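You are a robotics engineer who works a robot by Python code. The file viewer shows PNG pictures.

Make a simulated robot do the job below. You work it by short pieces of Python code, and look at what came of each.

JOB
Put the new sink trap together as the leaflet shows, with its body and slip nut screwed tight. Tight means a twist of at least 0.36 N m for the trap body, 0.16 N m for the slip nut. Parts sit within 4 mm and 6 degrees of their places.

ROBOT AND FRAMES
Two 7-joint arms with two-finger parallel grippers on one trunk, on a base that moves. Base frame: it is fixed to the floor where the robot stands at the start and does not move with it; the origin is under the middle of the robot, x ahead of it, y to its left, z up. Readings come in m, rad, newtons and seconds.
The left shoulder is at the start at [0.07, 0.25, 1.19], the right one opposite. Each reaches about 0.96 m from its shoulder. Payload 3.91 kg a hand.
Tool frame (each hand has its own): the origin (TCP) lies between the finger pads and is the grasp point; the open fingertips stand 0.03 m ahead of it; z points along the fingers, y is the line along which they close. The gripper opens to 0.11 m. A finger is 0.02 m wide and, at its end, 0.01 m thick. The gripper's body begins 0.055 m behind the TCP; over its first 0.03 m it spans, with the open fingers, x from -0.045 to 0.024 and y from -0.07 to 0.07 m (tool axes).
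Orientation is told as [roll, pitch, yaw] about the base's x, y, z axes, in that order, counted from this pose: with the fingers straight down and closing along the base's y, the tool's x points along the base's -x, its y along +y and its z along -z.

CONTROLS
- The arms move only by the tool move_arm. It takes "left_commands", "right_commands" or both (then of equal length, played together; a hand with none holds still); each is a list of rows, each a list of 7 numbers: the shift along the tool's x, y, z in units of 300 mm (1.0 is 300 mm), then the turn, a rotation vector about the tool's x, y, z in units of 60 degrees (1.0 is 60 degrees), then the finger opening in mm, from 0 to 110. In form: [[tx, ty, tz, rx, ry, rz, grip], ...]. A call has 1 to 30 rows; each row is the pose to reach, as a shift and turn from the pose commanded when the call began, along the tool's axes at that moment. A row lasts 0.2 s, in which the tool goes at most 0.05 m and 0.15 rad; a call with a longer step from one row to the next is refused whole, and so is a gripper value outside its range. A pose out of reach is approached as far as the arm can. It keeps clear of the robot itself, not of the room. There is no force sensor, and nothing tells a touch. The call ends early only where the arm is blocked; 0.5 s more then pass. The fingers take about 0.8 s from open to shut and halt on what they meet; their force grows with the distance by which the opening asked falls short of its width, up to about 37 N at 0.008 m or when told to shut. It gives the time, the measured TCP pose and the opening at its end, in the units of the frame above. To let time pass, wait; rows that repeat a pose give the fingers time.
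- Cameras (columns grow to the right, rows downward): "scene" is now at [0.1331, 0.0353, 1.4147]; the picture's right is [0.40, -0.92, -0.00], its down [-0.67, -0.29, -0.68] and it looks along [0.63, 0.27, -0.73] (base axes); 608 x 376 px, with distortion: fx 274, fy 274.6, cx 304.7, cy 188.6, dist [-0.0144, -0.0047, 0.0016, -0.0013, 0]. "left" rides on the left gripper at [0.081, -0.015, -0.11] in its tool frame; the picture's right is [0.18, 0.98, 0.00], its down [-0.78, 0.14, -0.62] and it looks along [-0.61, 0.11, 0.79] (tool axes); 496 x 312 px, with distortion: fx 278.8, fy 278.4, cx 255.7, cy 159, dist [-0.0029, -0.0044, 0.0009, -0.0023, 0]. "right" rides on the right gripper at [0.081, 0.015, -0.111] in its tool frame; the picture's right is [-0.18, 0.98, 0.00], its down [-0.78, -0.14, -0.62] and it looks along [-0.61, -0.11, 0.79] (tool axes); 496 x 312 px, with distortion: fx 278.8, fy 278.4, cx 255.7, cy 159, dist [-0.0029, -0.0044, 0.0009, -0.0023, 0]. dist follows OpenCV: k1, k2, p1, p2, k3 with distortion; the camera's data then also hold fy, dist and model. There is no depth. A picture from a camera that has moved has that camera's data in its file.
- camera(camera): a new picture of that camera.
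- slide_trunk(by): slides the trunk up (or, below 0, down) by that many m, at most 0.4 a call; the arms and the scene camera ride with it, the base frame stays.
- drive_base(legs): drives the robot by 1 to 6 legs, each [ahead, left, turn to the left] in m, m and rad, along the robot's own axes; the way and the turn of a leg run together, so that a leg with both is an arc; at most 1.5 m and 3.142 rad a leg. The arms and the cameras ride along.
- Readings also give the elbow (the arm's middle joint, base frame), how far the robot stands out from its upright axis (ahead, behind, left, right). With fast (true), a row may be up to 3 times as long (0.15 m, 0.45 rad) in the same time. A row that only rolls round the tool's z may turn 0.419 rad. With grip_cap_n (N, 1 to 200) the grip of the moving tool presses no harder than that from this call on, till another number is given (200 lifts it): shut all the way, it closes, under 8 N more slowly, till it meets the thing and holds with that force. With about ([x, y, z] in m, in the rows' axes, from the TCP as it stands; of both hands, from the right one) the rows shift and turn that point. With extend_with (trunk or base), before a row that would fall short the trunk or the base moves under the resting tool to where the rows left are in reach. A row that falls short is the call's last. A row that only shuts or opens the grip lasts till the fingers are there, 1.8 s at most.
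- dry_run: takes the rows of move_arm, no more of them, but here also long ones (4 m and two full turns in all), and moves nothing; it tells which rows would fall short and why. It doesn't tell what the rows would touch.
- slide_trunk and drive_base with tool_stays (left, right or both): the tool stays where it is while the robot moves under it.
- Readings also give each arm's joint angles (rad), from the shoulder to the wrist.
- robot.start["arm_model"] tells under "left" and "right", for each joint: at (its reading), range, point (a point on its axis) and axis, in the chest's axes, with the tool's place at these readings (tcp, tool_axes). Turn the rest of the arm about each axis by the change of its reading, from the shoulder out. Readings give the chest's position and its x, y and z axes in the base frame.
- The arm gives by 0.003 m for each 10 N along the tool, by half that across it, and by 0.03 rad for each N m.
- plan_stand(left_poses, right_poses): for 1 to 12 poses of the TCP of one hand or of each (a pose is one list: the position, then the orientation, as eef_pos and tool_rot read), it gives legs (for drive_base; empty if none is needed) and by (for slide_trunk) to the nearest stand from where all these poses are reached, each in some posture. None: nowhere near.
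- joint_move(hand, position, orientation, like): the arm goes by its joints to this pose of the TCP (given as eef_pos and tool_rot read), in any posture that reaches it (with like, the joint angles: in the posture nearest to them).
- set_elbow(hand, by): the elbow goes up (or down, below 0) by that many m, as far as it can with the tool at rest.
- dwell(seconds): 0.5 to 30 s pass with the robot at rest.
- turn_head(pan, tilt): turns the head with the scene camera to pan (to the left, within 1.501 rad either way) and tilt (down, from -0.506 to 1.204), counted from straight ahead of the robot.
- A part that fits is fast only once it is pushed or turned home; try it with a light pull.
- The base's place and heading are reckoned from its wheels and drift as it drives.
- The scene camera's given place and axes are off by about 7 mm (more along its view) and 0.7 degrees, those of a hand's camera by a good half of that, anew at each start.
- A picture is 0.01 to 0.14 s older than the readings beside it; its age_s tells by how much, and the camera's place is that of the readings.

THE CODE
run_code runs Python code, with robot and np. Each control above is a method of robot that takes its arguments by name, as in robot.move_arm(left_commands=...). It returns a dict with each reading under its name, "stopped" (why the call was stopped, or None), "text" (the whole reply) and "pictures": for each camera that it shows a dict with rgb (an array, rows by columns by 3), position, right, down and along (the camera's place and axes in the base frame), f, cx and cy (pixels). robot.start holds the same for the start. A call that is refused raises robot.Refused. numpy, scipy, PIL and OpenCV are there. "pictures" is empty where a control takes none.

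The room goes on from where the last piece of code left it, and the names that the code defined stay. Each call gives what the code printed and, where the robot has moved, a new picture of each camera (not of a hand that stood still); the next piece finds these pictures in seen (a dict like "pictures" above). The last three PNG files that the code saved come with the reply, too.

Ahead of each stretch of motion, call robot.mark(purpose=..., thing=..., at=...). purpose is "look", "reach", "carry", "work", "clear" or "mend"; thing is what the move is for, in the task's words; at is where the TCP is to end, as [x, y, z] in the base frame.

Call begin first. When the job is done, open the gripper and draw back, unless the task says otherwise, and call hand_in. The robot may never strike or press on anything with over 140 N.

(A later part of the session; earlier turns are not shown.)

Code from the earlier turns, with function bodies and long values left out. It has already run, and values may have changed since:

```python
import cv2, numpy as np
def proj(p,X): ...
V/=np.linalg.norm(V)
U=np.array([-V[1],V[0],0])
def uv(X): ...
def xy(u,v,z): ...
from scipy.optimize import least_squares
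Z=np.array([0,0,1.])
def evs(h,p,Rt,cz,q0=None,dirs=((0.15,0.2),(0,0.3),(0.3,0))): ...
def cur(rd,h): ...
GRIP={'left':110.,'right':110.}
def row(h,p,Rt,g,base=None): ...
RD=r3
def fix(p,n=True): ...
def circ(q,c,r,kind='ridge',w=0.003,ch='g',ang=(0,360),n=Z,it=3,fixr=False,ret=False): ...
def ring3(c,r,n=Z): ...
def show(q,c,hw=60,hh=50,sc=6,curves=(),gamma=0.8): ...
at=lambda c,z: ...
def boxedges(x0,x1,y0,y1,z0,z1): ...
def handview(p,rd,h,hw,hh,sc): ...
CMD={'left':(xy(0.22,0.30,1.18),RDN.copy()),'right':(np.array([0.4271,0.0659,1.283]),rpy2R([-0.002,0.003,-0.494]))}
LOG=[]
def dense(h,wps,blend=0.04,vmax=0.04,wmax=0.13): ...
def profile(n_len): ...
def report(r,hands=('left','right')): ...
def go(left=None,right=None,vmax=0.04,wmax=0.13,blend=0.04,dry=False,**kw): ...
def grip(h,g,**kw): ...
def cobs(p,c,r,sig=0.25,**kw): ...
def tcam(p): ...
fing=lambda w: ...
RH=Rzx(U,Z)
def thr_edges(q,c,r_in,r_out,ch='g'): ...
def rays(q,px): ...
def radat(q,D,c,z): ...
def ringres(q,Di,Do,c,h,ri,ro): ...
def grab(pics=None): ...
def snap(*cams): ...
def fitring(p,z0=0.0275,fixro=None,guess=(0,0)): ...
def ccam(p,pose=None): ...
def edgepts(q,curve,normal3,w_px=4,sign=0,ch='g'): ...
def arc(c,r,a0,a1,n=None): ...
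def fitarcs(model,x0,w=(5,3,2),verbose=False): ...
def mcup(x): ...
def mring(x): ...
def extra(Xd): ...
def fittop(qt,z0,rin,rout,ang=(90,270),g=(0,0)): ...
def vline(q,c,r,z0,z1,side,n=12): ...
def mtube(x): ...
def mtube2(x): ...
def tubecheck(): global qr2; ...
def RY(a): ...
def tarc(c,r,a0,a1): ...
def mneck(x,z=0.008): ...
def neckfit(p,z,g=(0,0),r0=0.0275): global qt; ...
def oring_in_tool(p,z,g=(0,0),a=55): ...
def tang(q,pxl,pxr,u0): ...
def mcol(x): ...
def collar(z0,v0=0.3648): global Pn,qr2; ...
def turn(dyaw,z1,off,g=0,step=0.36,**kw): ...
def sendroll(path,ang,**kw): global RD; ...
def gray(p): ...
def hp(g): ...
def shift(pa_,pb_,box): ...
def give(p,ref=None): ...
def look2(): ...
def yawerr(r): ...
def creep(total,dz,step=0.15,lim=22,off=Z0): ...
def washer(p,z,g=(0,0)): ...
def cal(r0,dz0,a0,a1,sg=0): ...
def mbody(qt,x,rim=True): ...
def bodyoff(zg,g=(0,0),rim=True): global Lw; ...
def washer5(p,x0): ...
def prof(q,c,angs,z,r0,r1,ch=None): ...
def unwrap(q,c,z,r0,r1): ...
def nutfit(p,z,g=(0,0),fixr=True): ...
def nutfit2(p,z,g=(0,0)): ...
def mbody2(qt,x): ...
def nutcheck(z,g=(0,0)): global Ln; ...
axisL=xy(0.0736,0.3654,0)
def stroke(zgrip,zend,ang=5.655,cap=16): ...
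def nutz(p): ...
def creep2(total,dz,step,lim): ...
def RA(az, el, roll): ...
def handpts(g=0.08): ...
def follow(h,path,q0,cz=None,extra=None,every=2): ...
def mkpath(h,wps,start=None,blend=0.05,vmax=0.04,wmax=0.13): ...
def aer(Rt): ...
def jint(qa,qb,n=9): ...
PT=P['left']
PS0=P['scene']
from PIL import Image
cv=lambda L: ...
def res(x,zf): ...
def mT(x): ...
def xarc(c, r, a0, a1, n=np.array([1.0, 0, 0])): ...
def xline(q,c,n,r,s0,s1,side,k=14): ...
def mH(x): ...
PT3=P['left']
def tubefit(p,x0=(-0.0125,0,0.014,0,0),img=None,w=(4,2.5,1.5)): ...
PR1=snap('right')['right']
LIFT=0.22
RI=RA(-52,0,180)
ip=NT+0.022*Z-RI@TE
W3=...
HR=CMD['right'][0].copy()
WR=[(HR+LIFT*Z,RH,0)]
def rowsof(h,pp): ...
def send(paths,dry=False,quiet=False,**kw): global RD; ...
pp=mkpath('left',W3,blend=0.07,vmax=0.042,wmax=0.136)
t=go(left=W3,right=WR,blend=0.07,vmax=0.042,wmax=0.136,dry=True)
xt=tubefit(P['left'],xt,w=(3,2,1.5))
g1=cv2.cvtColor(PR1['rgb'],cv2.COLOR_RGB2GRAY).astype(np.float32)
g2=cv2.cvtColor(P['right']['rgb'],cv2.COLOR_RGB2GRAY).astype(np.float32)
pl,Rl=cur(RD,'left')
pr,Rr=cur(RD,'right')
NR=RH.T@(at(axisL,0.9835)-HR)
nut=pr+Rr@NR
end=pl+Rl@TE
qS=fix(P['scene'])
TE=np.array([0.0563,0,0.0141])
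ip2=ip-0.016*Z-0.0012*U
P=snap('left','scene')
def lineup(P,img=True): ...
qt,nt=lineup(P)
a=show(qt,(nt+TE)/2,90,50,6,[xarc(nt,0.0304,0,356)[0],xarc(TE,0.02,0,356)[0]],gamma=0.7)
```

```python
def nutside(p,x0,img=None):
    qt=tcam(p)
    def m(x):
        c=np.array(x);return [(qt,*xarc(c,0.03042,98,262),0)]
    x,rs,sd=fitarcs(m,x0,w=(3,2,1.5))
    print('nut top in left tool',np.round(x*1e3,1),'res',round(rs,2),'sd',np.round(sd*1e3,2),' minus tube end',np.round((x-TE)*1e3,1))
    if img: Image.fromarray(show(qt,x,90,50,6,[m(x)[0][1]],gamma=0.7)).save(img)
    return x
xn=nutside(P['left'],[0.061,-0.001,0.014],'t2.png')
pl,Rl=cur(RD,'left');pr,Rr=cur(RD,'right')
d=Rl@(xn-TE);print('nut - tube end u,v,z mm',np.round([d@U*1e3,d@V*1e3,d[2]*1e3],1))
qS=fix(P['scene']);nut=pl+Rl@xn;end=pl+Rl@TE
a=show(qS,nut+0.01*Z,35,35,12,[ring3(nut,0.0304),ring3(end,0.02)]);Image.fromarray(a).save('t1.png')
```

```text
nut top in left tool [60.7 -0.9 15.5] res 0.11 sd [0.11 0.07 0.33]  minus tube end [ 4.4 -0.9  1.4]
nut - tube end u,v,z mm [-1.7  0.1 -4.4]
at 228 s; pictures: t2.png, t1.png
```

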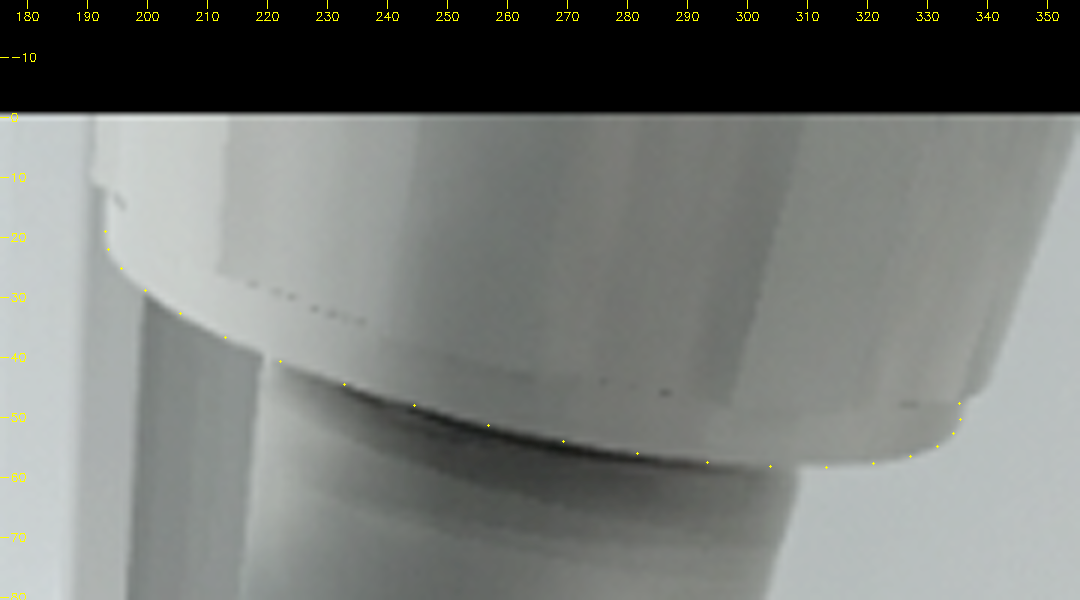

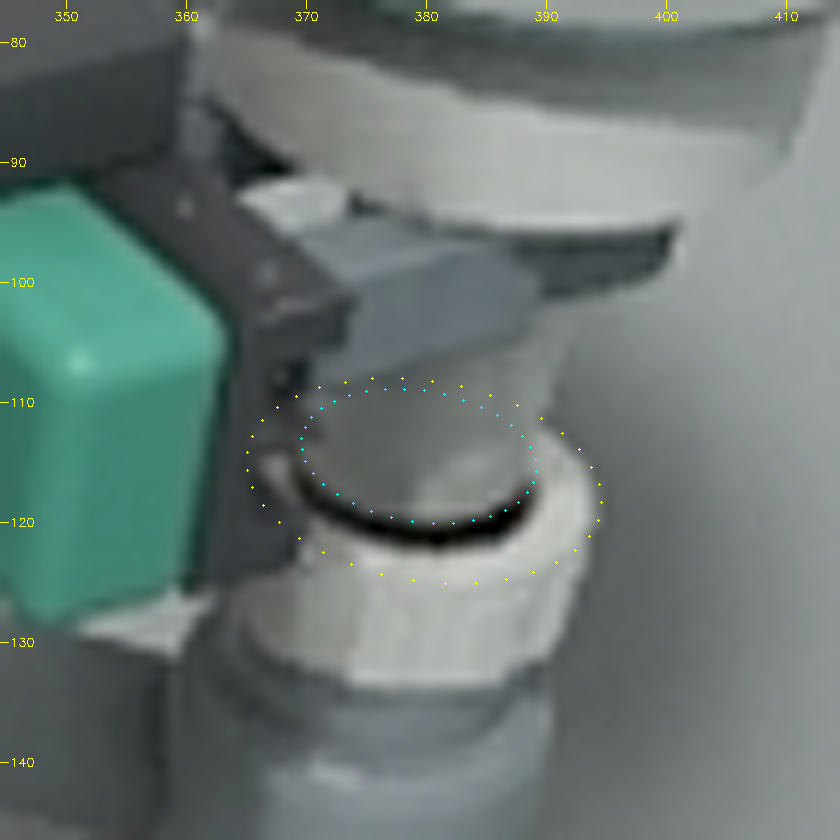

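```python
robot.mark(purpose='work',thing='tailpiece',at=list(ip-0.061*Z))
ip3=ip2-0.0012*U+0.0002*V
r=send({'left':[(ip3-0.002*Z,RI,0),(ip3-0.005*Z,RI,0),(ip3-0.009*Z,RI,0),(ip3-0.013*Z,RI,0),(ip3-0.015*Z,RI,0)]},quiet=True);report(r)
P=snap('left','scene','right')
qt,nt=lineup(P)
xn=nutside(P['left'],[0.0607-0.015,0,0.0145],'t2.png')
```

```text
left uvz [0.0834 0.3565 1.2492] err mm [ 0.8 -0.2 -1.4] rot mrad [2. 1. 2.] grip 0.0384 q [ 1.14  0.6  -1.23  1.93  0.25 -0.37  0.98]
   elbow [0.5695 0.0892 1.1858] forearm-leaflet 0.149 chest z 1.3194
right uvz [0.0573 0.3649 1.0601] err mm [-0.7 -0.1 -0.9] rot mrad [-1. -1.  0.] grip 0.0743 q [ 0.87  0.58 -1.11  1.35 -0.49  0.9  -1.69]
   elbow [-0.3507  0.0612  1.1053] forearm-leaflet 0.281 chest z 1.3194
readings: tube end - nut, mm [-0.7 -0.  -9.7]
nut in left tool (pred) [46.6  0.5 13.5]
nut top in left tool [46.1 -0.5 14.9] res 0.11 sd [0.16 0.07 0.3 ]  minus tube end [-10.2  -0.5   0.8]
at 229 s; pictures: scene, right, left, t2.png
```

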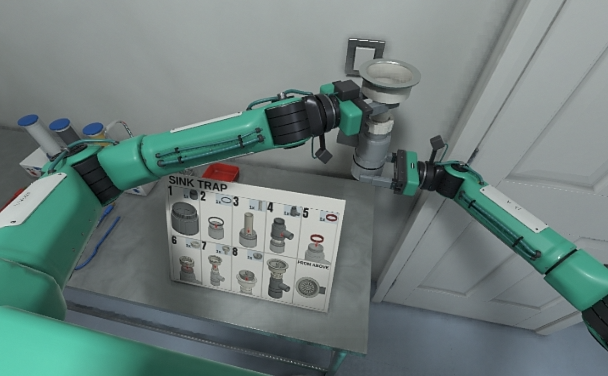

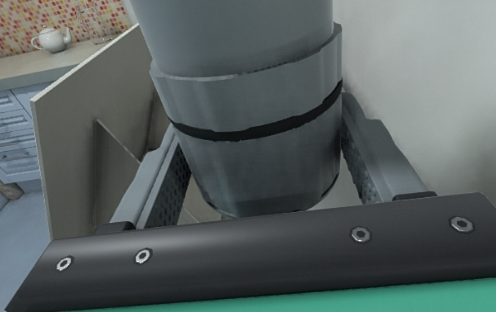

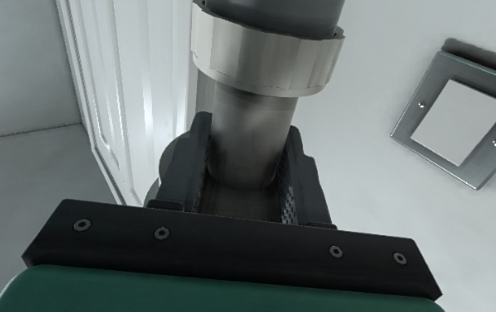

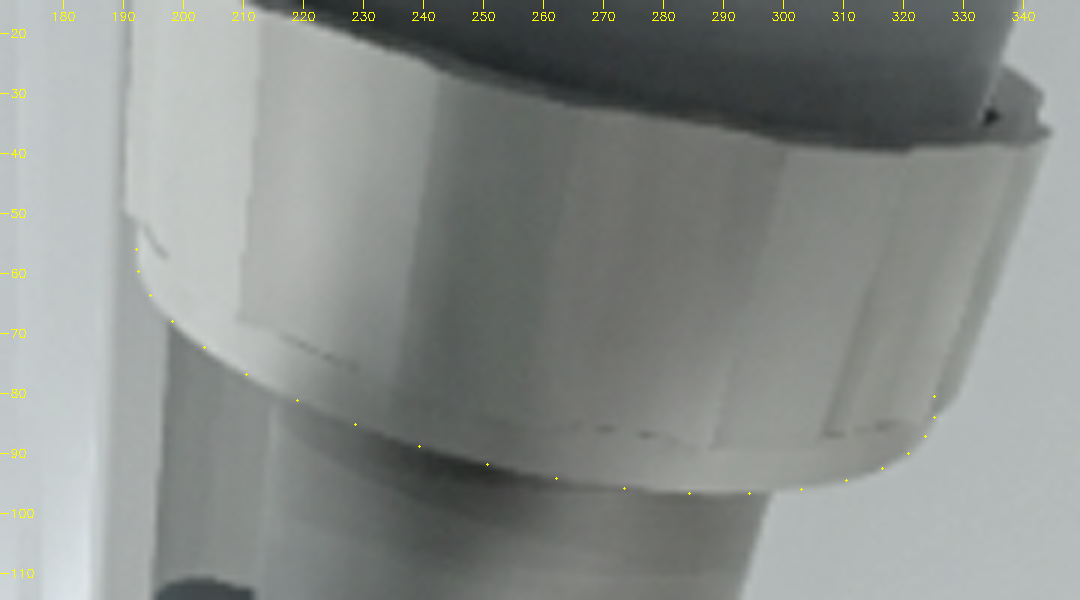

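```python
ip4=ip3-0.041*Z-0.0004*U
r=go(left=[(ip4,RI,0)],vmax=0.007,quiet=True);report(r)
P=snap('left','scene','right')
qt,nt=lineup(P)
xn=nutside(P['left'],[nt[0]-0.0005,-0.0003,0.0147],'t2.png')
```

```text
left uvz [0.0824 0.3571 1.2252] err mm [0.1 0.4 0.6] rot mrad [2. 2. 4.] grip 0.0384 q [ 1.08  0.59 -1.21  1.91  0.21 -0.35  0.97]
   elbow [0.5659 0.0824 1.1646] forearm-leaflet 0.129 chest z 1.3194
right uvz [0.0572 0.3648 1.0601] err mm [-0.8 -0.2 -0.9] rot mrad [1. 0. 3.] grip 0.0743 q [ 0.87  0.58 -1.1   1.35 -0.49  0.9  -1.69]
   elbow [-0.3507  0.0612  1.1053] forearm-leaflet 0.281 chest z 1.3194
readings: tube end - nut, mm [ -1.3   0.3 -33.7]
nut in left tool (pred) [22.6  0.5 12.8]
nut top in left tool [24.   0.2 12.5] res 0.37 sd [0.37 0.11 0.43]  minus tube end [-32.3   0.2  -1.6]
at 231 s; pictures: scene, right, left, t2.png
```

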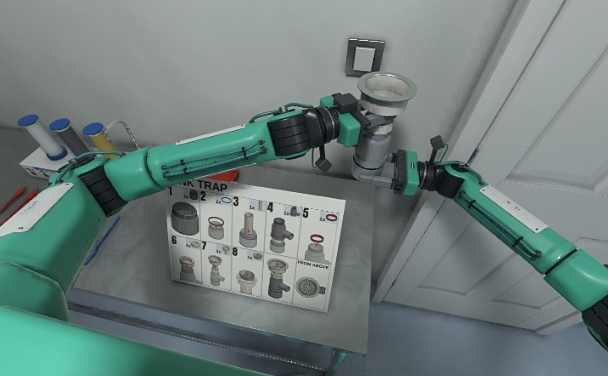

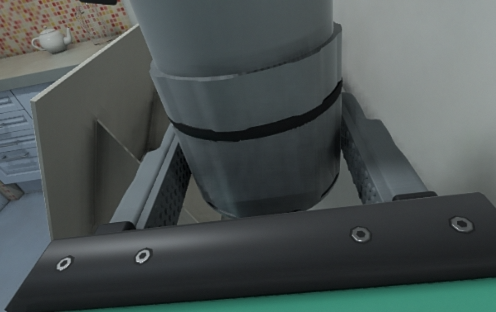

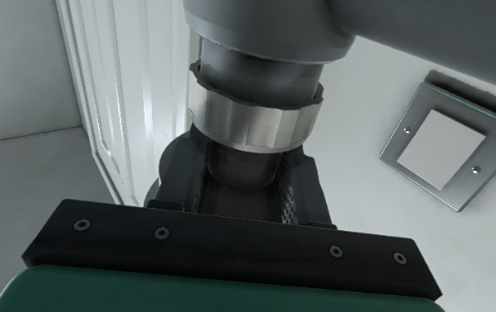

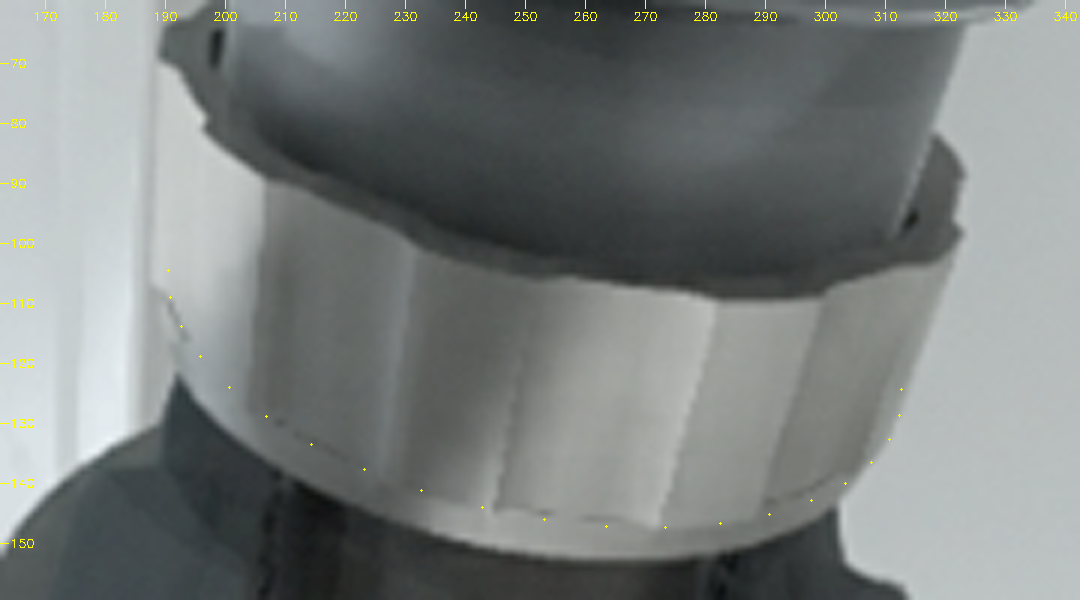

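```python
def nutx(p,x0,img=None):
    qt=tcam(p)
    def m(x): return [(qt,*xarc(np.array([x[0],x[1],0.0146]),0.03042,112,248),-1)]
    best=min((fitarcs(m,[x0+d,0],w=(2.5,1.5,1.5)) for d in (-0.0015,0,0.0015)),key=lambda o:o[1]);x=best[0]
    if img: Image.fromarray(show(qt,[x[0],0,0.0146],90,55,6,[m(x)[0][1]],gamma=0.6)).save(img)
    return x,best[1]
x,rs=nutx(P['left'],0.0205,'t2.png');print(x,rs)
```

```text
[ 0.0193 -0.0004] 0.09385794845817691
at 231 s; pictures: t2.png
```

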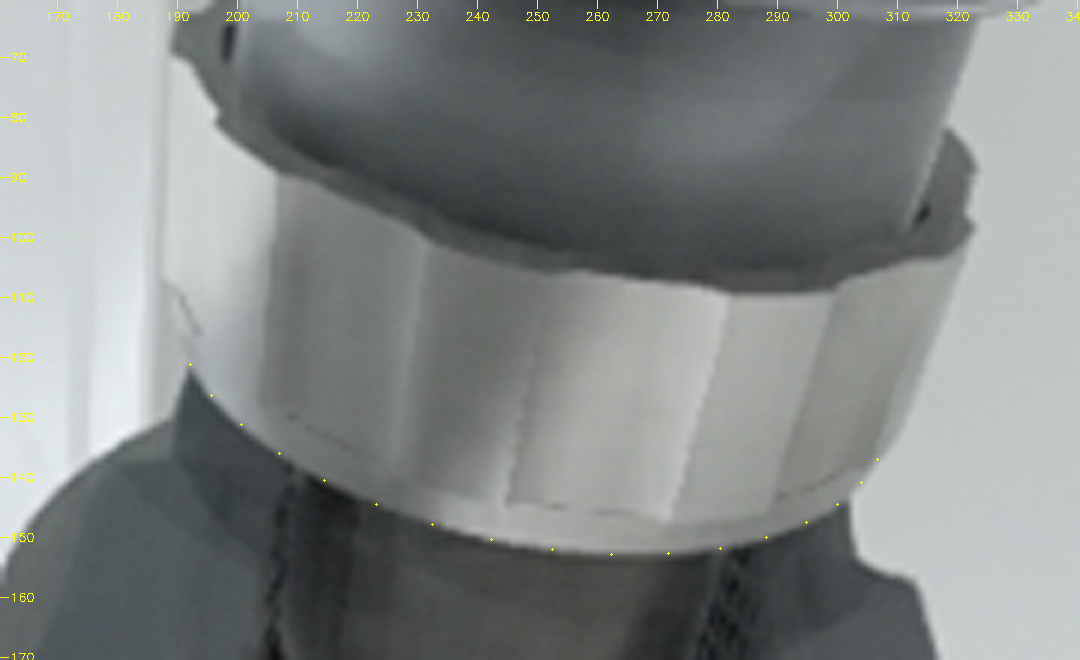

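```python
xlast=x[0];zc=0
def pushstep(dz):
    global xlast,P
    p=CMD['left'][0]-dz*Z;r=send({'left':[(p+dz*0.5*Z,RI,0),(p,RI,0)]},quiet=True);P=snap('left')
    x,rs=nutx(P['left'],xlast-dz*0.5);xlast=x[0]
    el=cur(r,'left')[0][2]-CMD['left'][0][2];er=cur(r,'right')[0][2]-CMD['right'][0][2]
    print('cmd z %.4f nut x %.2f (res %.2f) depth %.1f  left err %.1f right err %.1f grip %.4f'%(p[2],x[0]*1e3,rs,(0.0563-x[0])*1e3,el*1e3,er*1e3,r['left_grip_width']),r['stopped'])
    return x[0]
for k in range(3):
    a=xlast;b=pushstep(0.003)
report(RD);P=snap('left','scene','right');print(nutx(P['left'],xlast,'t2.png'))
```

```text
cmd z 1.2216 nut x 15.87 (res 0.11) depth 40.4  left err -1.3 right err -1.1 grip 0.0384 None
cmd z 1.2186 nut x 15.86 (res 0.10) depth 40.4  left err 0.5 right err -3.2 grip 0.0384 None
cmd z 1.2156 nut x 15.84 (res 0.10) depth 40.5  left err 3.9 right err -2.8 grip 0.0384 None
left uvz [0.0819 0.355  1.2195] err mm [-0.3 -1.6  3.9] rot mrad [ 0. -3. -0.] grip 0.0384 q [ 1.06  0.59 -1.2   1.91  0.19 -0.34  0.97]
   elbow [0.5636 0.0827 1.1572] forearm-leaflet 0.123 chest z 1.3194
right uvz [0.0576 0.3646 1.0582] err mm [-0.4 -0.4 -2.8] rot mrad [-2. -5.  2.] grip 0.0743 q [ 0.87  0.58 -1.11  1.35 -0.5   0.9  -1.69]
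   elbow [-0.3499  0.0631  1.108 ] forearm-leaflet 0.28 chest z 1.3194
(array([0.0158, 0.0002]), 0.115201940622937)
at 233 s; pictures: scene, right, left, t2.png
```

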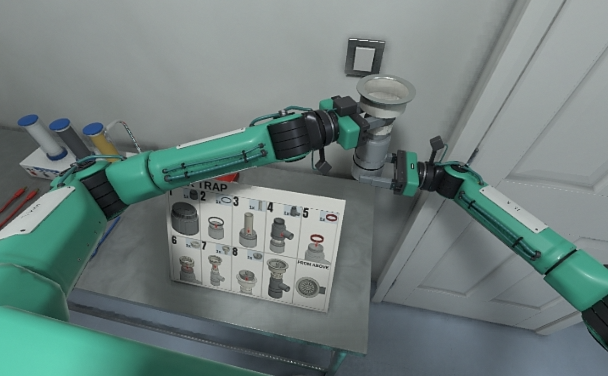

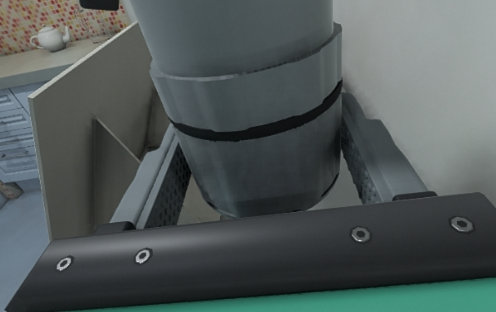

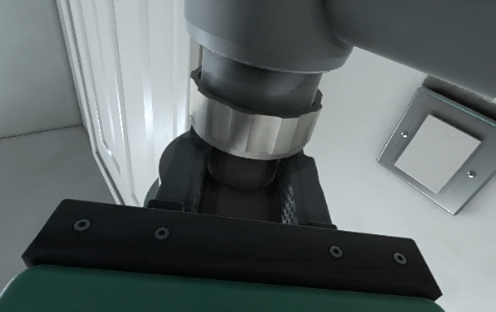

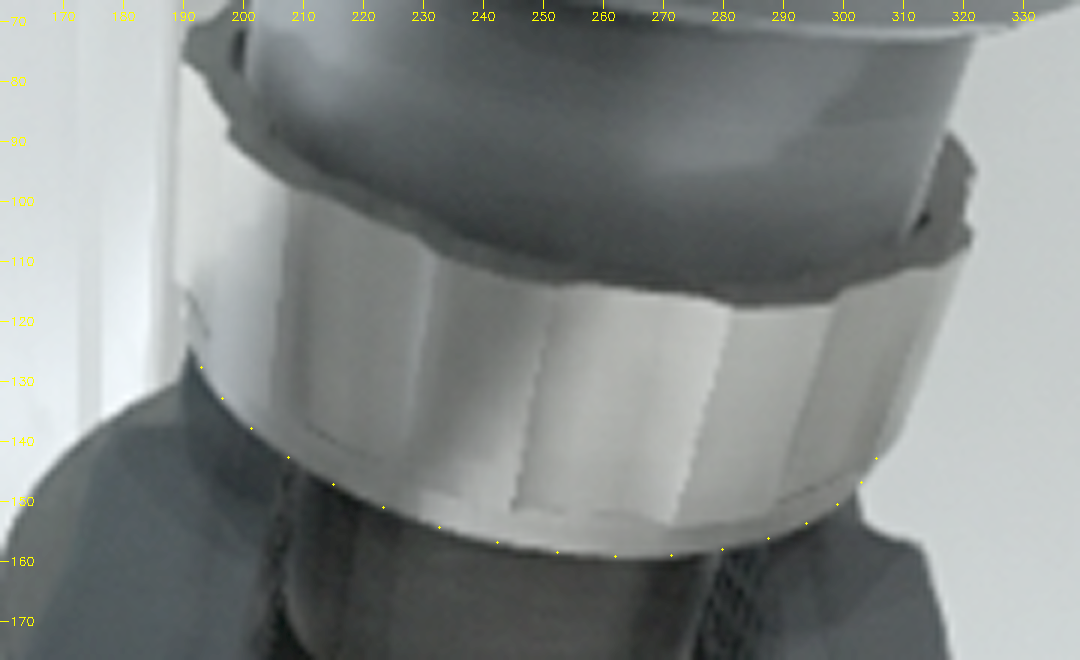

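```python
pushstep(0.004)
report(RD);P=snap('left','scene','right')
def cupshift(p):
    g2=cv2.cvtColor(p['rgb'],cv2.COLOR_RGB2GRAY).astype(np.float32)
    for nm,(x0,y0,x1,y1) in {'oring':(200,95,320,150)}.items():
        a=cv2.Sobel(cv2.GaussianBlur(g1,(0,0),1),cv2.CV_32F,0,1)[y0:y1,x0:x1];b=cv2.Sobel(cv2.GaussianBlur(g2,(0,0),1),cv2.CV_32F,0,1)[y0:y1,x0:x1]
        print(nm,'shift px',np.round(cv2.phaseCorrelate(a,b,cv2.createHanningWindow(a.shape[::-1],cv2.CV_32F))[0],2))
cupshift(P['right'])
qt=tcam(P['left']);c0=np.array([-0.0137,0,0.014])
Image.fromarray(show(qt,[0,0,0.014],70,50,7,[xarc(c0,0.02,120,240)[0]],gamma=0.4)).save('t2.png')
```

```text
cmd z 1.2116 nut x 15.82 (res 0.11) depth 40.5  left err 6.7 right err -4.8 grip 0.0384 None
left uvz [0.0828 0.357  1.2183] err mm [0.6 0.4 6.7] rot mrad [-0. -3. -2.] grip 0.0384 q [ 1.05  0.59 -1.2   1.91  0.19 -0.33  0.96]
   elbow [0.5624 0.0805 1.1537] forearm-leaflet 0.121 chest z 1.3194
right uvz [0.057  0.3644 1.0562] err mm [-1.  -0.6 -4.8] rot mrad [-3. -6. -3.] grip 0.0743 q [ 0.87  0.58 -1.11  1.35 -0.5   0.9  -1.69]
   elbow [-0.3483  0.0622  1.1036] forearm-leaflet 0.28 chest z 1.3194
oring shift px [-0.12 -0.06]
at 233 s; pictures: scene, left, t2.png
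```

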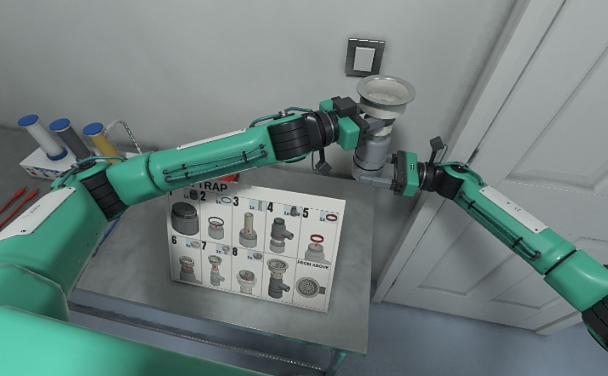

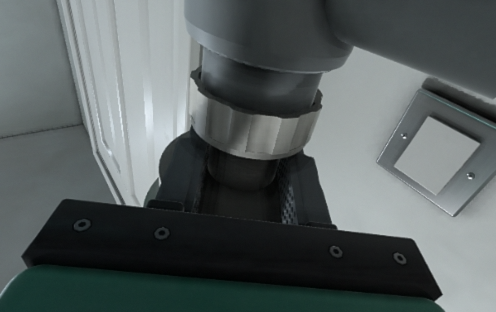

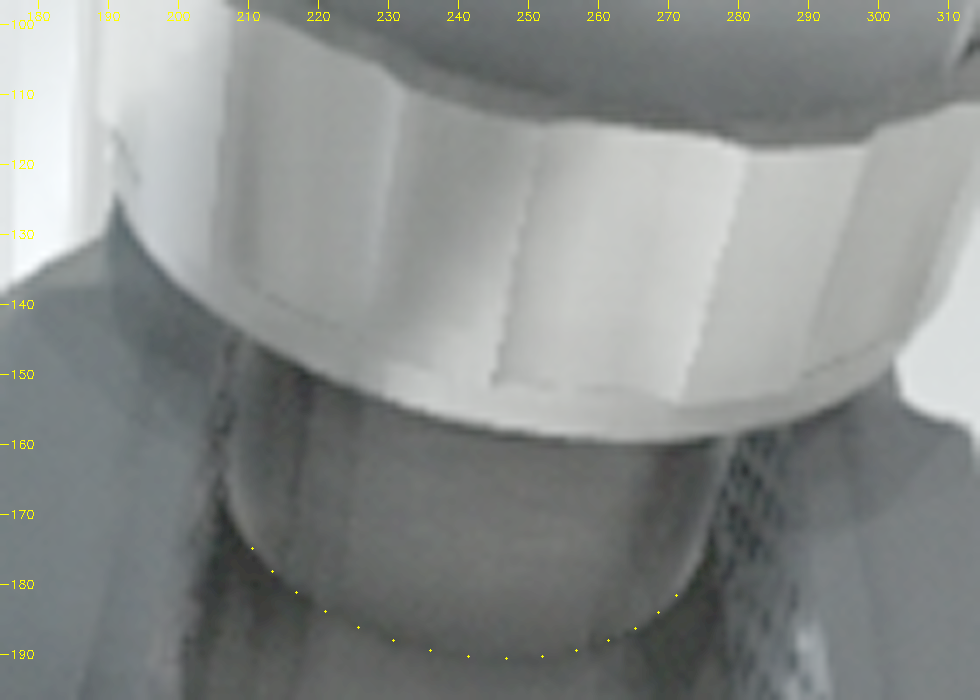

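```python
qa_,qb_=fix(PT),fix(PT3)
Sx=xy(0.69,0.427,0.84)
a=show(qa_,Sx,42,32,12,[],gamma=0.7);b=show(qb_,Sx,42,32,12,[],gamma=0.7)
Image.fromarray(a).save('t1.png');Image.fromarray(b).save('t2.png')
print(proj(qa_,Sx),proj(qb_,Sx))
qS=fix(P['scene']);a=show(qS,at(axisL,1.27),45,35,10,[],gamma=0.9);Image.fromarray(a).save('t3.png')
```

```text
[[359.3197  82.3764]] [[383.9486  81.8523]]
at 233 s; pictures: t1.png, t2.png, t3.png
```

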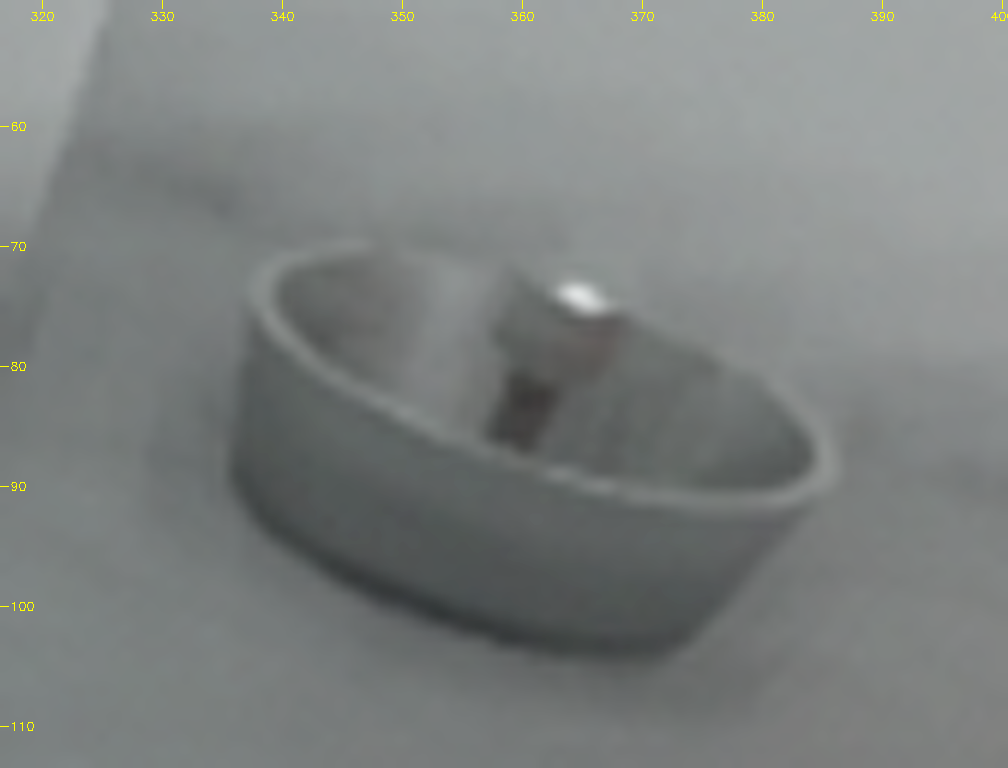

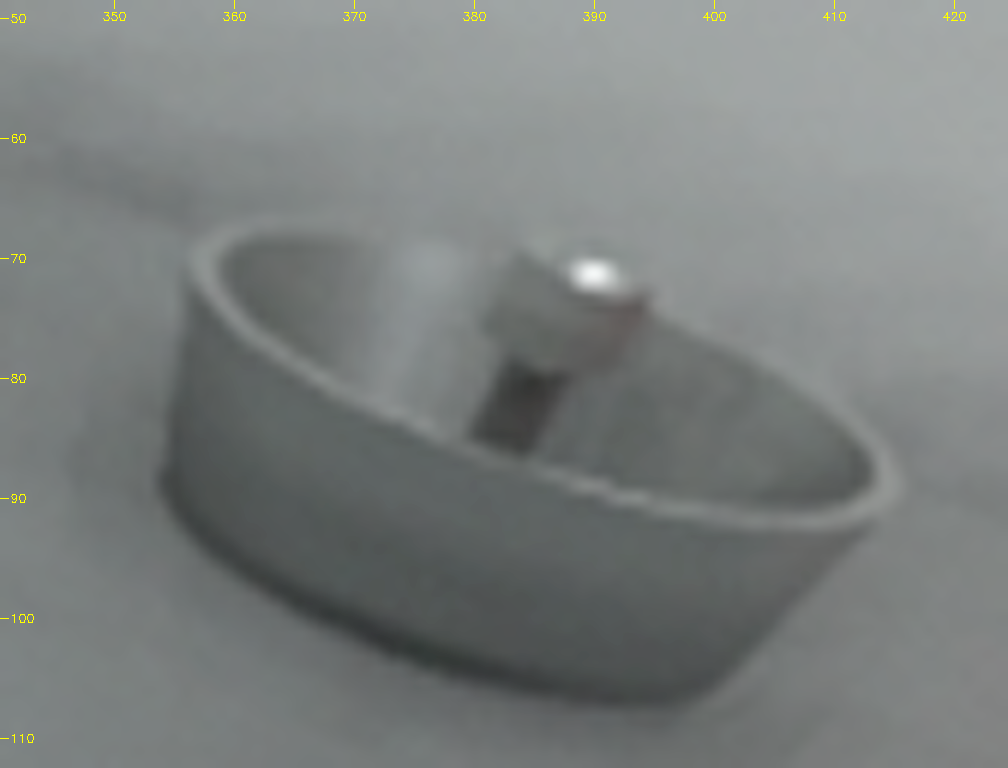

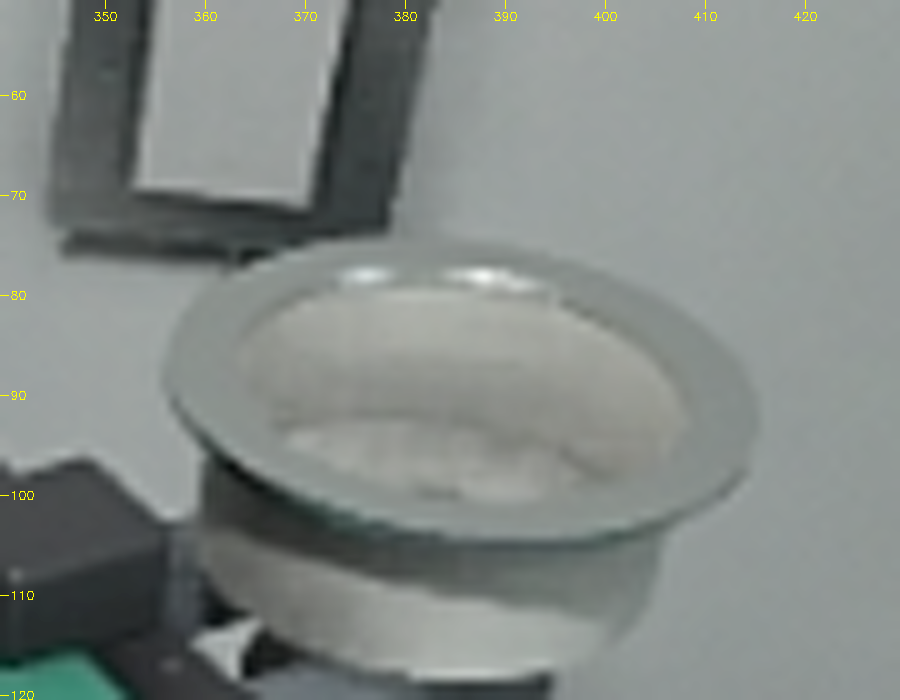

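```python
ca=lambda L:(np.array(L,float)+.5)/12-.5+[317,50]
cb=lambda L:(np.array(L,float)+.5)/12-.5+[341,49]
SS=[(qa_,'rim',ca([(262,292),(300,255),(360,246),(300,355),(400,418),(520,465),(650,495),(750,502),(825,465),(790,405)])),
(qa_,'bot',ca([(232,475),(280,545),(400,610),(520,648),(640,660),(690,640)])),
(qb_,'rim',cb([(205,265),(250,228),(320,222),(250,340),(370,408),(520,462),(660,503),(790,523),(870,510),(890,475),(830,405),(740,345)])),
(qb_,'bot',cb([(160,485),(220,570),(330,635),(480,688),(640,708),(710,690)]))]
aa=np.linspace(0,2*np.pi,720)
def rr(x,zb):
    o=[]
    for q,k,pts in SS:
        z,r_=(x[2],x[3]) if k=='rim' else (zb,x[4])
        c=xy(x[0],x[1],z);px=proj(q,c+r_*np.c_[np.cos(aa),np.sin(aa),0*aa])
        o+=list(np.linalg.norm(px[None]-pts[:,None],axis=2).min(1))
    return np.array(o)
for zb in (0.819,0.821,0.823):
    so=least_squares(rr,[0.69,0.427,0.842,0.039,0.033],args=(zb,),x_scale=0.001,diff_step=1e-4);print(zb,np.round(so.x,4),np.round(np.mean(so.fun),2))
xs=least_squares(rr,[0.69,0.427,0.842,0.039,0.033],args=(0.821,),x_scale=0.001,diff_step=1e-4).x
c=xy(xs[0],xs[1],0)
for z in (0.85,0.855,0.86): print(z,(proj(qb_,at(c,z))[0]-[341,49]+.5)*12,(proj(qb_,at(c,z)+0.008*np.cross(Z,(c-qb_['position'])/np.linalg.norm((c-qb_['position'])[:2])))[0]-[341,49]+.5)*12)
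qS0=fix(PS0);Image.fromarray(show(qS0,at(c,0.84),30,22,14,[ring3(at(c,xs[2]),xs[3]),ring3(at(c,0.857),0.008)])).save('t1.png')
for az,el in ((28,-90),(28,-84),(28,-78)):
  for roll in (180,):
    Rt=RA(az,el,roll)
    for cz in (1.319,1.27):
        d,o=evs('left',at(c,0.868),Rt,cz,q0=[1.2,0.6,-1.3,1.0,1.3,-0.8,1.0],dirs=((0.2,0.1),));print(az,el,cz,round(d,3),[(round(float(a_),3),round(float(b),3),np.round(q,1).tolist()) for a_,b,q in o])
```

```text
0.819 [0.6891 0.4254 0.8451 0.0401 0.0348] 0.36
0.821 [0.6888 0.4205 0.8464 0.0397 0.0348] 0.4
0.823 [0.6885 0.4148 0.848  0.0392 0.0345] 0.45
0.85 [562.5565 336.1999] [493.9388 312.2941]
0.855 [583.0201 294.4601] [513.7516 270.6044]
0.86 [603.7986 252.0635] [533.868  228.2622]
28 -90 1.319 0.766 [(0.1, 0.001, [1.2, 0.6, -1.4, 0.4, 1.5, -1.2, 0.2])]
28 -90 1.27 0.75 [(0.117, 0.001, [1.2, 0.7, -1.5, 0.6, 1.6, -1.3, 0.3])]
28 -84 1.319 0.747 [(0.121, 0.0, [1.2, 0.7, -1.5, 0.6, 1.6, -1.1, 0.4])]
28 -84 1.27 0.732 [(0.129, 0.0, [1.2, 0.8, -1.6, 0.7, 1.6, -1.1, 0.4])]
28 -78 1.319 0.73 [(0.127, 0.0, [1.2, 0.8, -1.6, 0.8, 1.5, -1.0, 0.5])]
28 -78 1.27 0.714 [(0.133, 0.0, [1.3, 0.9, -1.6, 0.9, 1.5, -1.0, 0.5])]
at 233 s; pictures: t1.png
```

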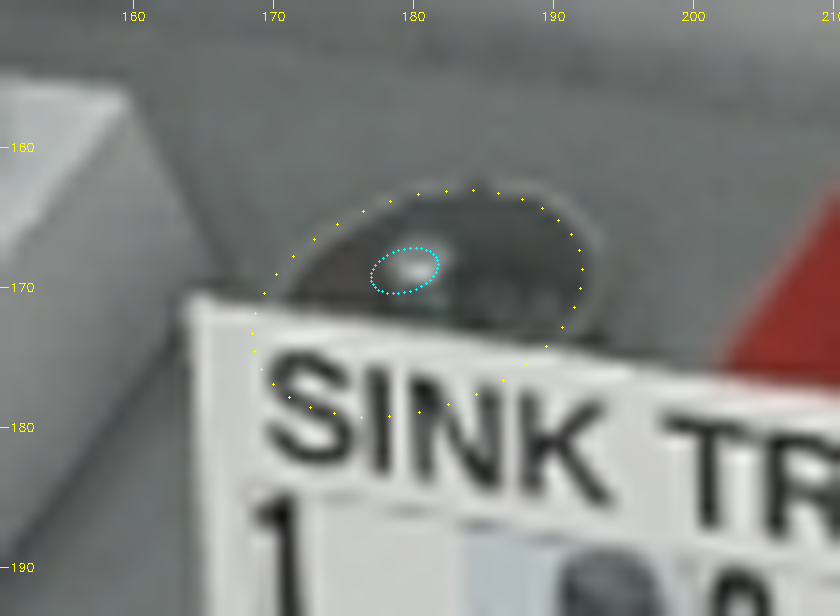

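```python
Sax=xy(0.689,0.425,0);RS=RA(35,-80,180);zs=RS[:,2];zi=RI[:,2]
pu=np.array([*CMD['left'][0][:2],1.2208])
KG=np.array([0,0,0.018])   # knob centre in the tool frame at the grasp
sg=at(Sax,0.852)-RS@KG;spre=sg-0.06*zs
WB=[(pu-0.085*zi,RI,60)]
W5=[(pu-0.10*zi,RI,60),(xy(0.33,0.31,1.27),RA(-28,-25,180),50),(xy(0.62,0.38,1.16),RA(18,-68,180),42),(spre-0.05*zs,RS,38),(spre,RS,38)]
p5=mkpath('left',W5,start=(pu,RI,60),blend=0.03,vmax=0.04);print(len(p5))
q=follow('left',p5,RD['left_joint angles'],every=2)
print(uv(sg),uv(spre))
send({'left':p5+[(sg,RS,38)]},dry=True)
```

```text
24
0 [0.093 0.348 1.221] err 0.000 q [ 1.1  0.6 -1.2  1.9  0.2 -0.3  1. ] hand-leaf 0.036 arm-leaf 0.127 minz 1.116 maxv 0.402
2 [0.149 0.306 1.221] err 0.000 q [ 1.   0.8 -1.2  2.1  0.2 -0.3  1. ] hand-leaf 0.036 arm-leaf 0.144 minz 1.116 maxv 0.360
4 [0.218 0.3   1.238] err 0.000 q [ 1.1  1.  -1.2  2.2  0.4 -0.5  1. ] hand-leaf 0.066 arm-leaf 0.194 minz 1.147 maxv 0.353
6 [0.29  0.306 1.258] err 0.000 q [ 1.3  1.1 -1.3  2.2  0.7 -0.7  0.9] hand-leaf 0.108 arm-leaf 0.248 minz 1.188 maxv 0.356
8 [0.359 0.317 1.259] err 0.000 q [ 1.4  1.2 -1.3  2.2  0.9 -0.8  0.8] hand-leaf 0.132 arm-leaf 0.277 minz 1.211 maxv 0.361
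10 [0.427 0.333 1.233] err 0.000 q [ 1.4  1.2 -1.3  2.1  1.1 -1.   0.8] hand-leaf 0.129 arm-leaf 0.273 minz 1.204 maxv 0.371
12 [0.495 0.35  1.208] err 0.000 q [ 1.4  1.2 -1.3  1.9  1.2 -1.1  0.7] hand-leaf 0.127 arm-leaf 0.267 minz 1.175 maxv 0.378
14 [0.562 0.366 1.182] err 0.000 q [ 1.4  1.2 -1.3  1.7  1.2 -1.2  0.7] hand-leaf 0.127 arm-leaf 0.263 minz 1.149 maxv 0.396
16 [0.622 0.381 1.147] err 0.000 q [ 1.4  1.1 -1.4  1.5  1.3 -1.4  0.7] hand-leaf 0.122 arm-leaf 0.256 minz 1.116 maxv 0.425
18 [0.646 0.392 1.075] err 0.000 q [ 1.4  1.1 -1.4  1.4  1.3 -1.3  0.7] hand-leaf 0.092 arm-leaf 0.215 minz 1.043 maxv 0.448
20 [0.669 0.403 1.001] err 0.000 q [ 1.3  1.  -1.4  1.1  1.3 -1.2  0.7] hand-leaf 0.103 arm-leaf 0.182 minz 0.970 maxv 0.469
22 [0.68  0.413 0.938] err 0.000 q [ 1.2  0.9 -1.4  0.9  1.4 -1.2  0.7] hand-leaf 0.119 arm-leaf 0.154 minz 0.907 maxv 0.481
23 [0.681 0.414 0.929] err 0.000 q [ 1.2  0.9 -1.4  0.9  1.4 -1.2  0.7] hand-leaf 0.123 arm-leaf 0.149 minz 0.898 maxv 0.483
[0.6872 0.4224 0.8697] [0.6812 0.4139 0.9288]
DRY 25 rows: every row is in reach
at 233 s; pictures: scene
```

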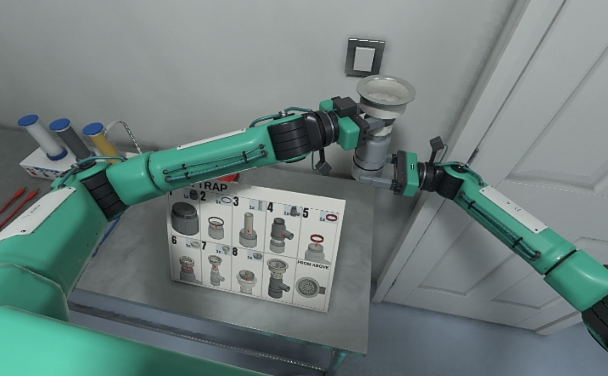

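```python
robot.mark(purpose='clear',thing='tailpiece',at=list(pu-0.10*zi))
r=send({'left':[(pu-0.003*Z,RI,0),(pu,RI,0),(pu,RI,60)]},quiet=True);report(r)
pa=[(pu-d*zi,RI,60) for d in (0.006,0.018,0.036)]+[a for a in p5 if np.linalg.norm(a[0]-pu)>0.045]
n=len(pa);k0=5;w=np.sin(np.pi*(np.arange(n-k0)+0.5)/(n-k0))**0.8;fr=np.r_[np.zeros(k0),np.cumsum(w)/w.sum()]
pb=[(HR+(LIFT+(0.004-LIFT)*f)*Z,RH,0) for f in fr]
print(n,np.round([np.linalg.norm(b[0]-a[0]) for a,b in zip(pa,pa[1:])],3))
robot.mark(purpose='reach',thing='strainer basket',at=list(sg))
r=send({'left':pa,'right':pb})
P=snap('left','scene','right');cupshift(P['right'])
```

```text
left uvz [0.0837 0.3563 1.2193] err mm [ 1.4 -0.3 -1.5] rot mrad [ 1. -3. -0.] grip 0.0596 q [ 1.06  0.59 -1.2   1.91  0.2  -0.34  0.96]
   elbow [0.5654 0.0818 1.1598] forearm-leaflet 0.124 chest z 1.3194
right uvz [0.0574 0.3653 1.0609] err mm [-0.6  0.3 -0.1] rot mrad [-1.  0.  3.] grip 0.0743 q [ 0.87  0.58 -1.1   1.35 -0.49  0.9  -1.69]
   elbow [-0.3459  0.0636  1.1067] forearm-leaflet 0.281 chest z 1.3194
26 [0.012 0.018 0.01  0.038 0.035 0.037 0.037 0.037 0.036 0.036 0.037 0.037
 0.037 0.037 0.037 0.037 0.037 0.034 0.038 0.039 0.039 0.039 0.039 0.026
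 0.01 ]
left uvz [0.6822 0.4133 0.9288] err mm [ 1.  -0.6 -0. ] rot mrad [ 4.  2. -1.] grip 0.0384 q [ 1.21  0.9  -1.49  0.95  1.39 -1.14  0.69]
   elbow [0.6546 0.0253 1.2284] forearm-leaflet 0.153 chest z 1.3224
right uvz [0.0576 0.3659 0.8453] err mm [-0.4  0.9  0.3] rot mrad [-0. -1. -1.] grip 0.0743 q [ 0.74  0.27 -1.09  0.66 -0.48  1.24 -2.11]
   elbow [-0.2341  0.0583  1.0375] forearm-leaflet 0.297 chest z 1.3224
oring shift px [-0.19 -0.11]
at 241 s; pictures: scene, right, left
```

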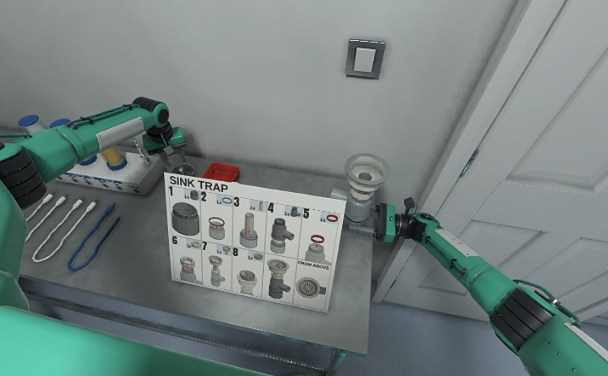

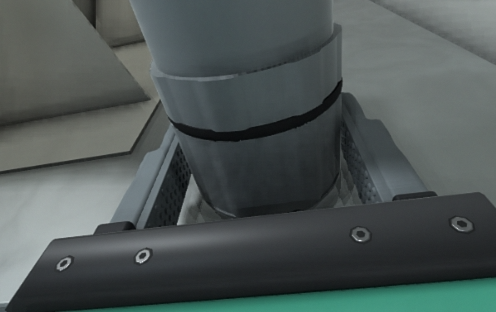

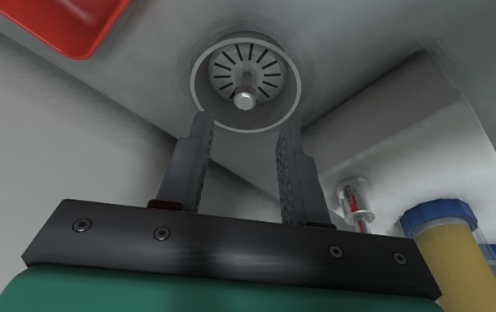

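```python
PB=P['left'];qB=fix(PB)
c,rr_,rs,ok=circ(qB,at(Sax,0.845),0.040,'ridge',w=0.005,ang=((0,360),));print(uv(c),rr_,rs,ok)
for z in (0.843,0.847): 
    c2,r2,rs,ok=circ(qB,at(c,z),0.040,'ridge',w=0.004);print(uv(c2),r2,rs,ok)
a=show(qB,at(c,0.84),70,65,7,[ring3(c,rr_),ring3(at(c,0.857),0.007),ring3(at(c,0.822),0.033)],gamma=0.7);Image.fromarray(a).save('t1.png')
```

```text
[0.6905 0.4257 0.845 ] 0.03974153215055469 0.0002274676527929259 0.9777777777777777
[0.6914 0.4268 0.843 ] 0.04016219213984857 0.00026004870598433233 0.9888888888888889
[0.6896 0.4247 0.847 ] 0.0392869170251124 0.00026305425534246807 0.9888888888888889
at 241 s; pictures: t1.png
```

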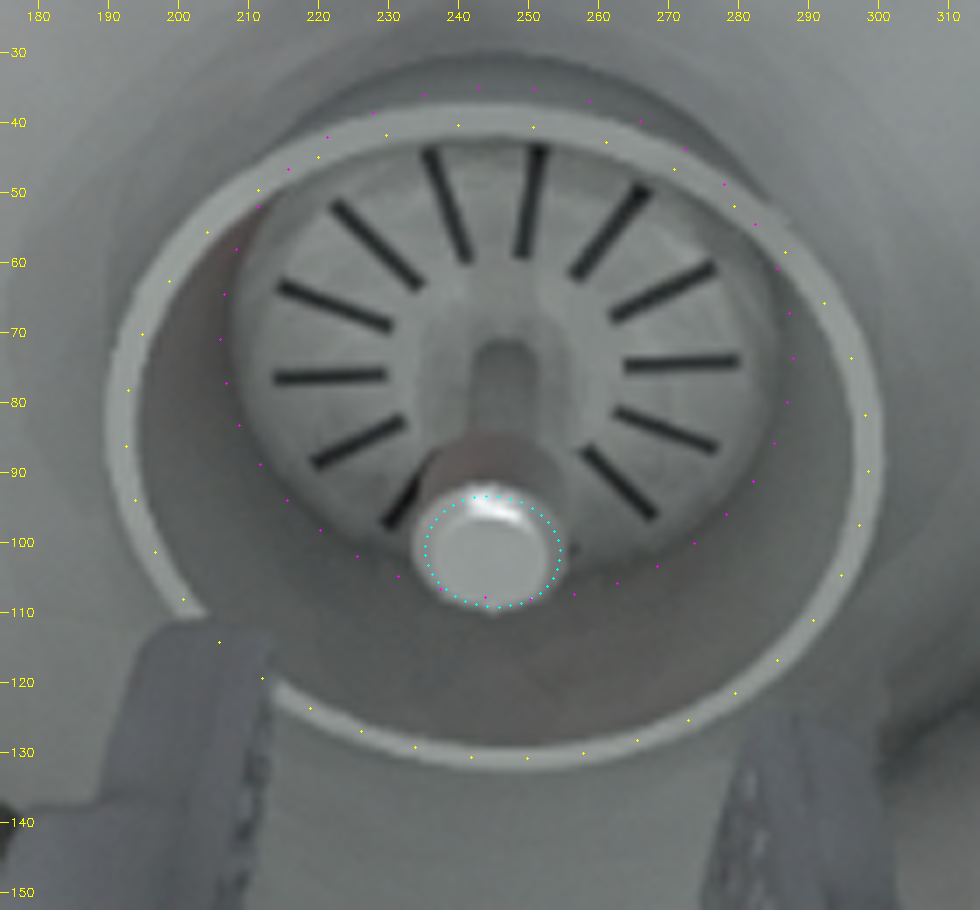

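```python
Sax=xy(0.6903,0.4256,0);sg=at(Sax,0.852)-RS@KG-0.0005*U+0.0003*V
robot.mark(purpose='reach',thing='strainer basket',at=list(sg))
r=go(left=[(sg,RS,32)],right=[(HR,RH,0)],vmax=0.018)
P=snap('left')
pl,Rl=cur(RD,'left');qB=fix(P['left'])
print('knob in tool (pred)',np.round(Rl.T@(at(Sax,0.852)-pl)*1e3,1))
a=show(qB,at(Sax,0.845),90,75,5,[ring3(at(Sax,0.845),0.0397),ring3(at(Sax,0.857),0.008)],gamma=0.7);Image.fromarray(a).save('t1.png')
```

```text
left uvz [0.6873 0.4241 0.8689] err mm [-0.7  0.8 -0.8] rot mrad [ 4. -2. -2.] grip 0.0325 q [ 1.15  0.78 -1.51  0.72  1.45 -1.04  0.58]
   elbow [0.6222 0.052  1.1986] forearm-leaflet 0.124 chest z 1.3181
right uvz [0.0586 0.3643 0.8413] err mm [ 0.6 -0.7  0.3] rot mrad [-3.  1. -2.] grip 0.0743 q [ 0.74  0.27 -1.09  0.65 -0.48  1.25 -2.12]
   elbow [-0.2322  0.0608  1.0343] forearm-leaflet 0.296 chest z 1.3181
knob in tool (pred) [-0.   1.6 17.2]
at 243 s; pictures: scene, right, left, t1.png
```

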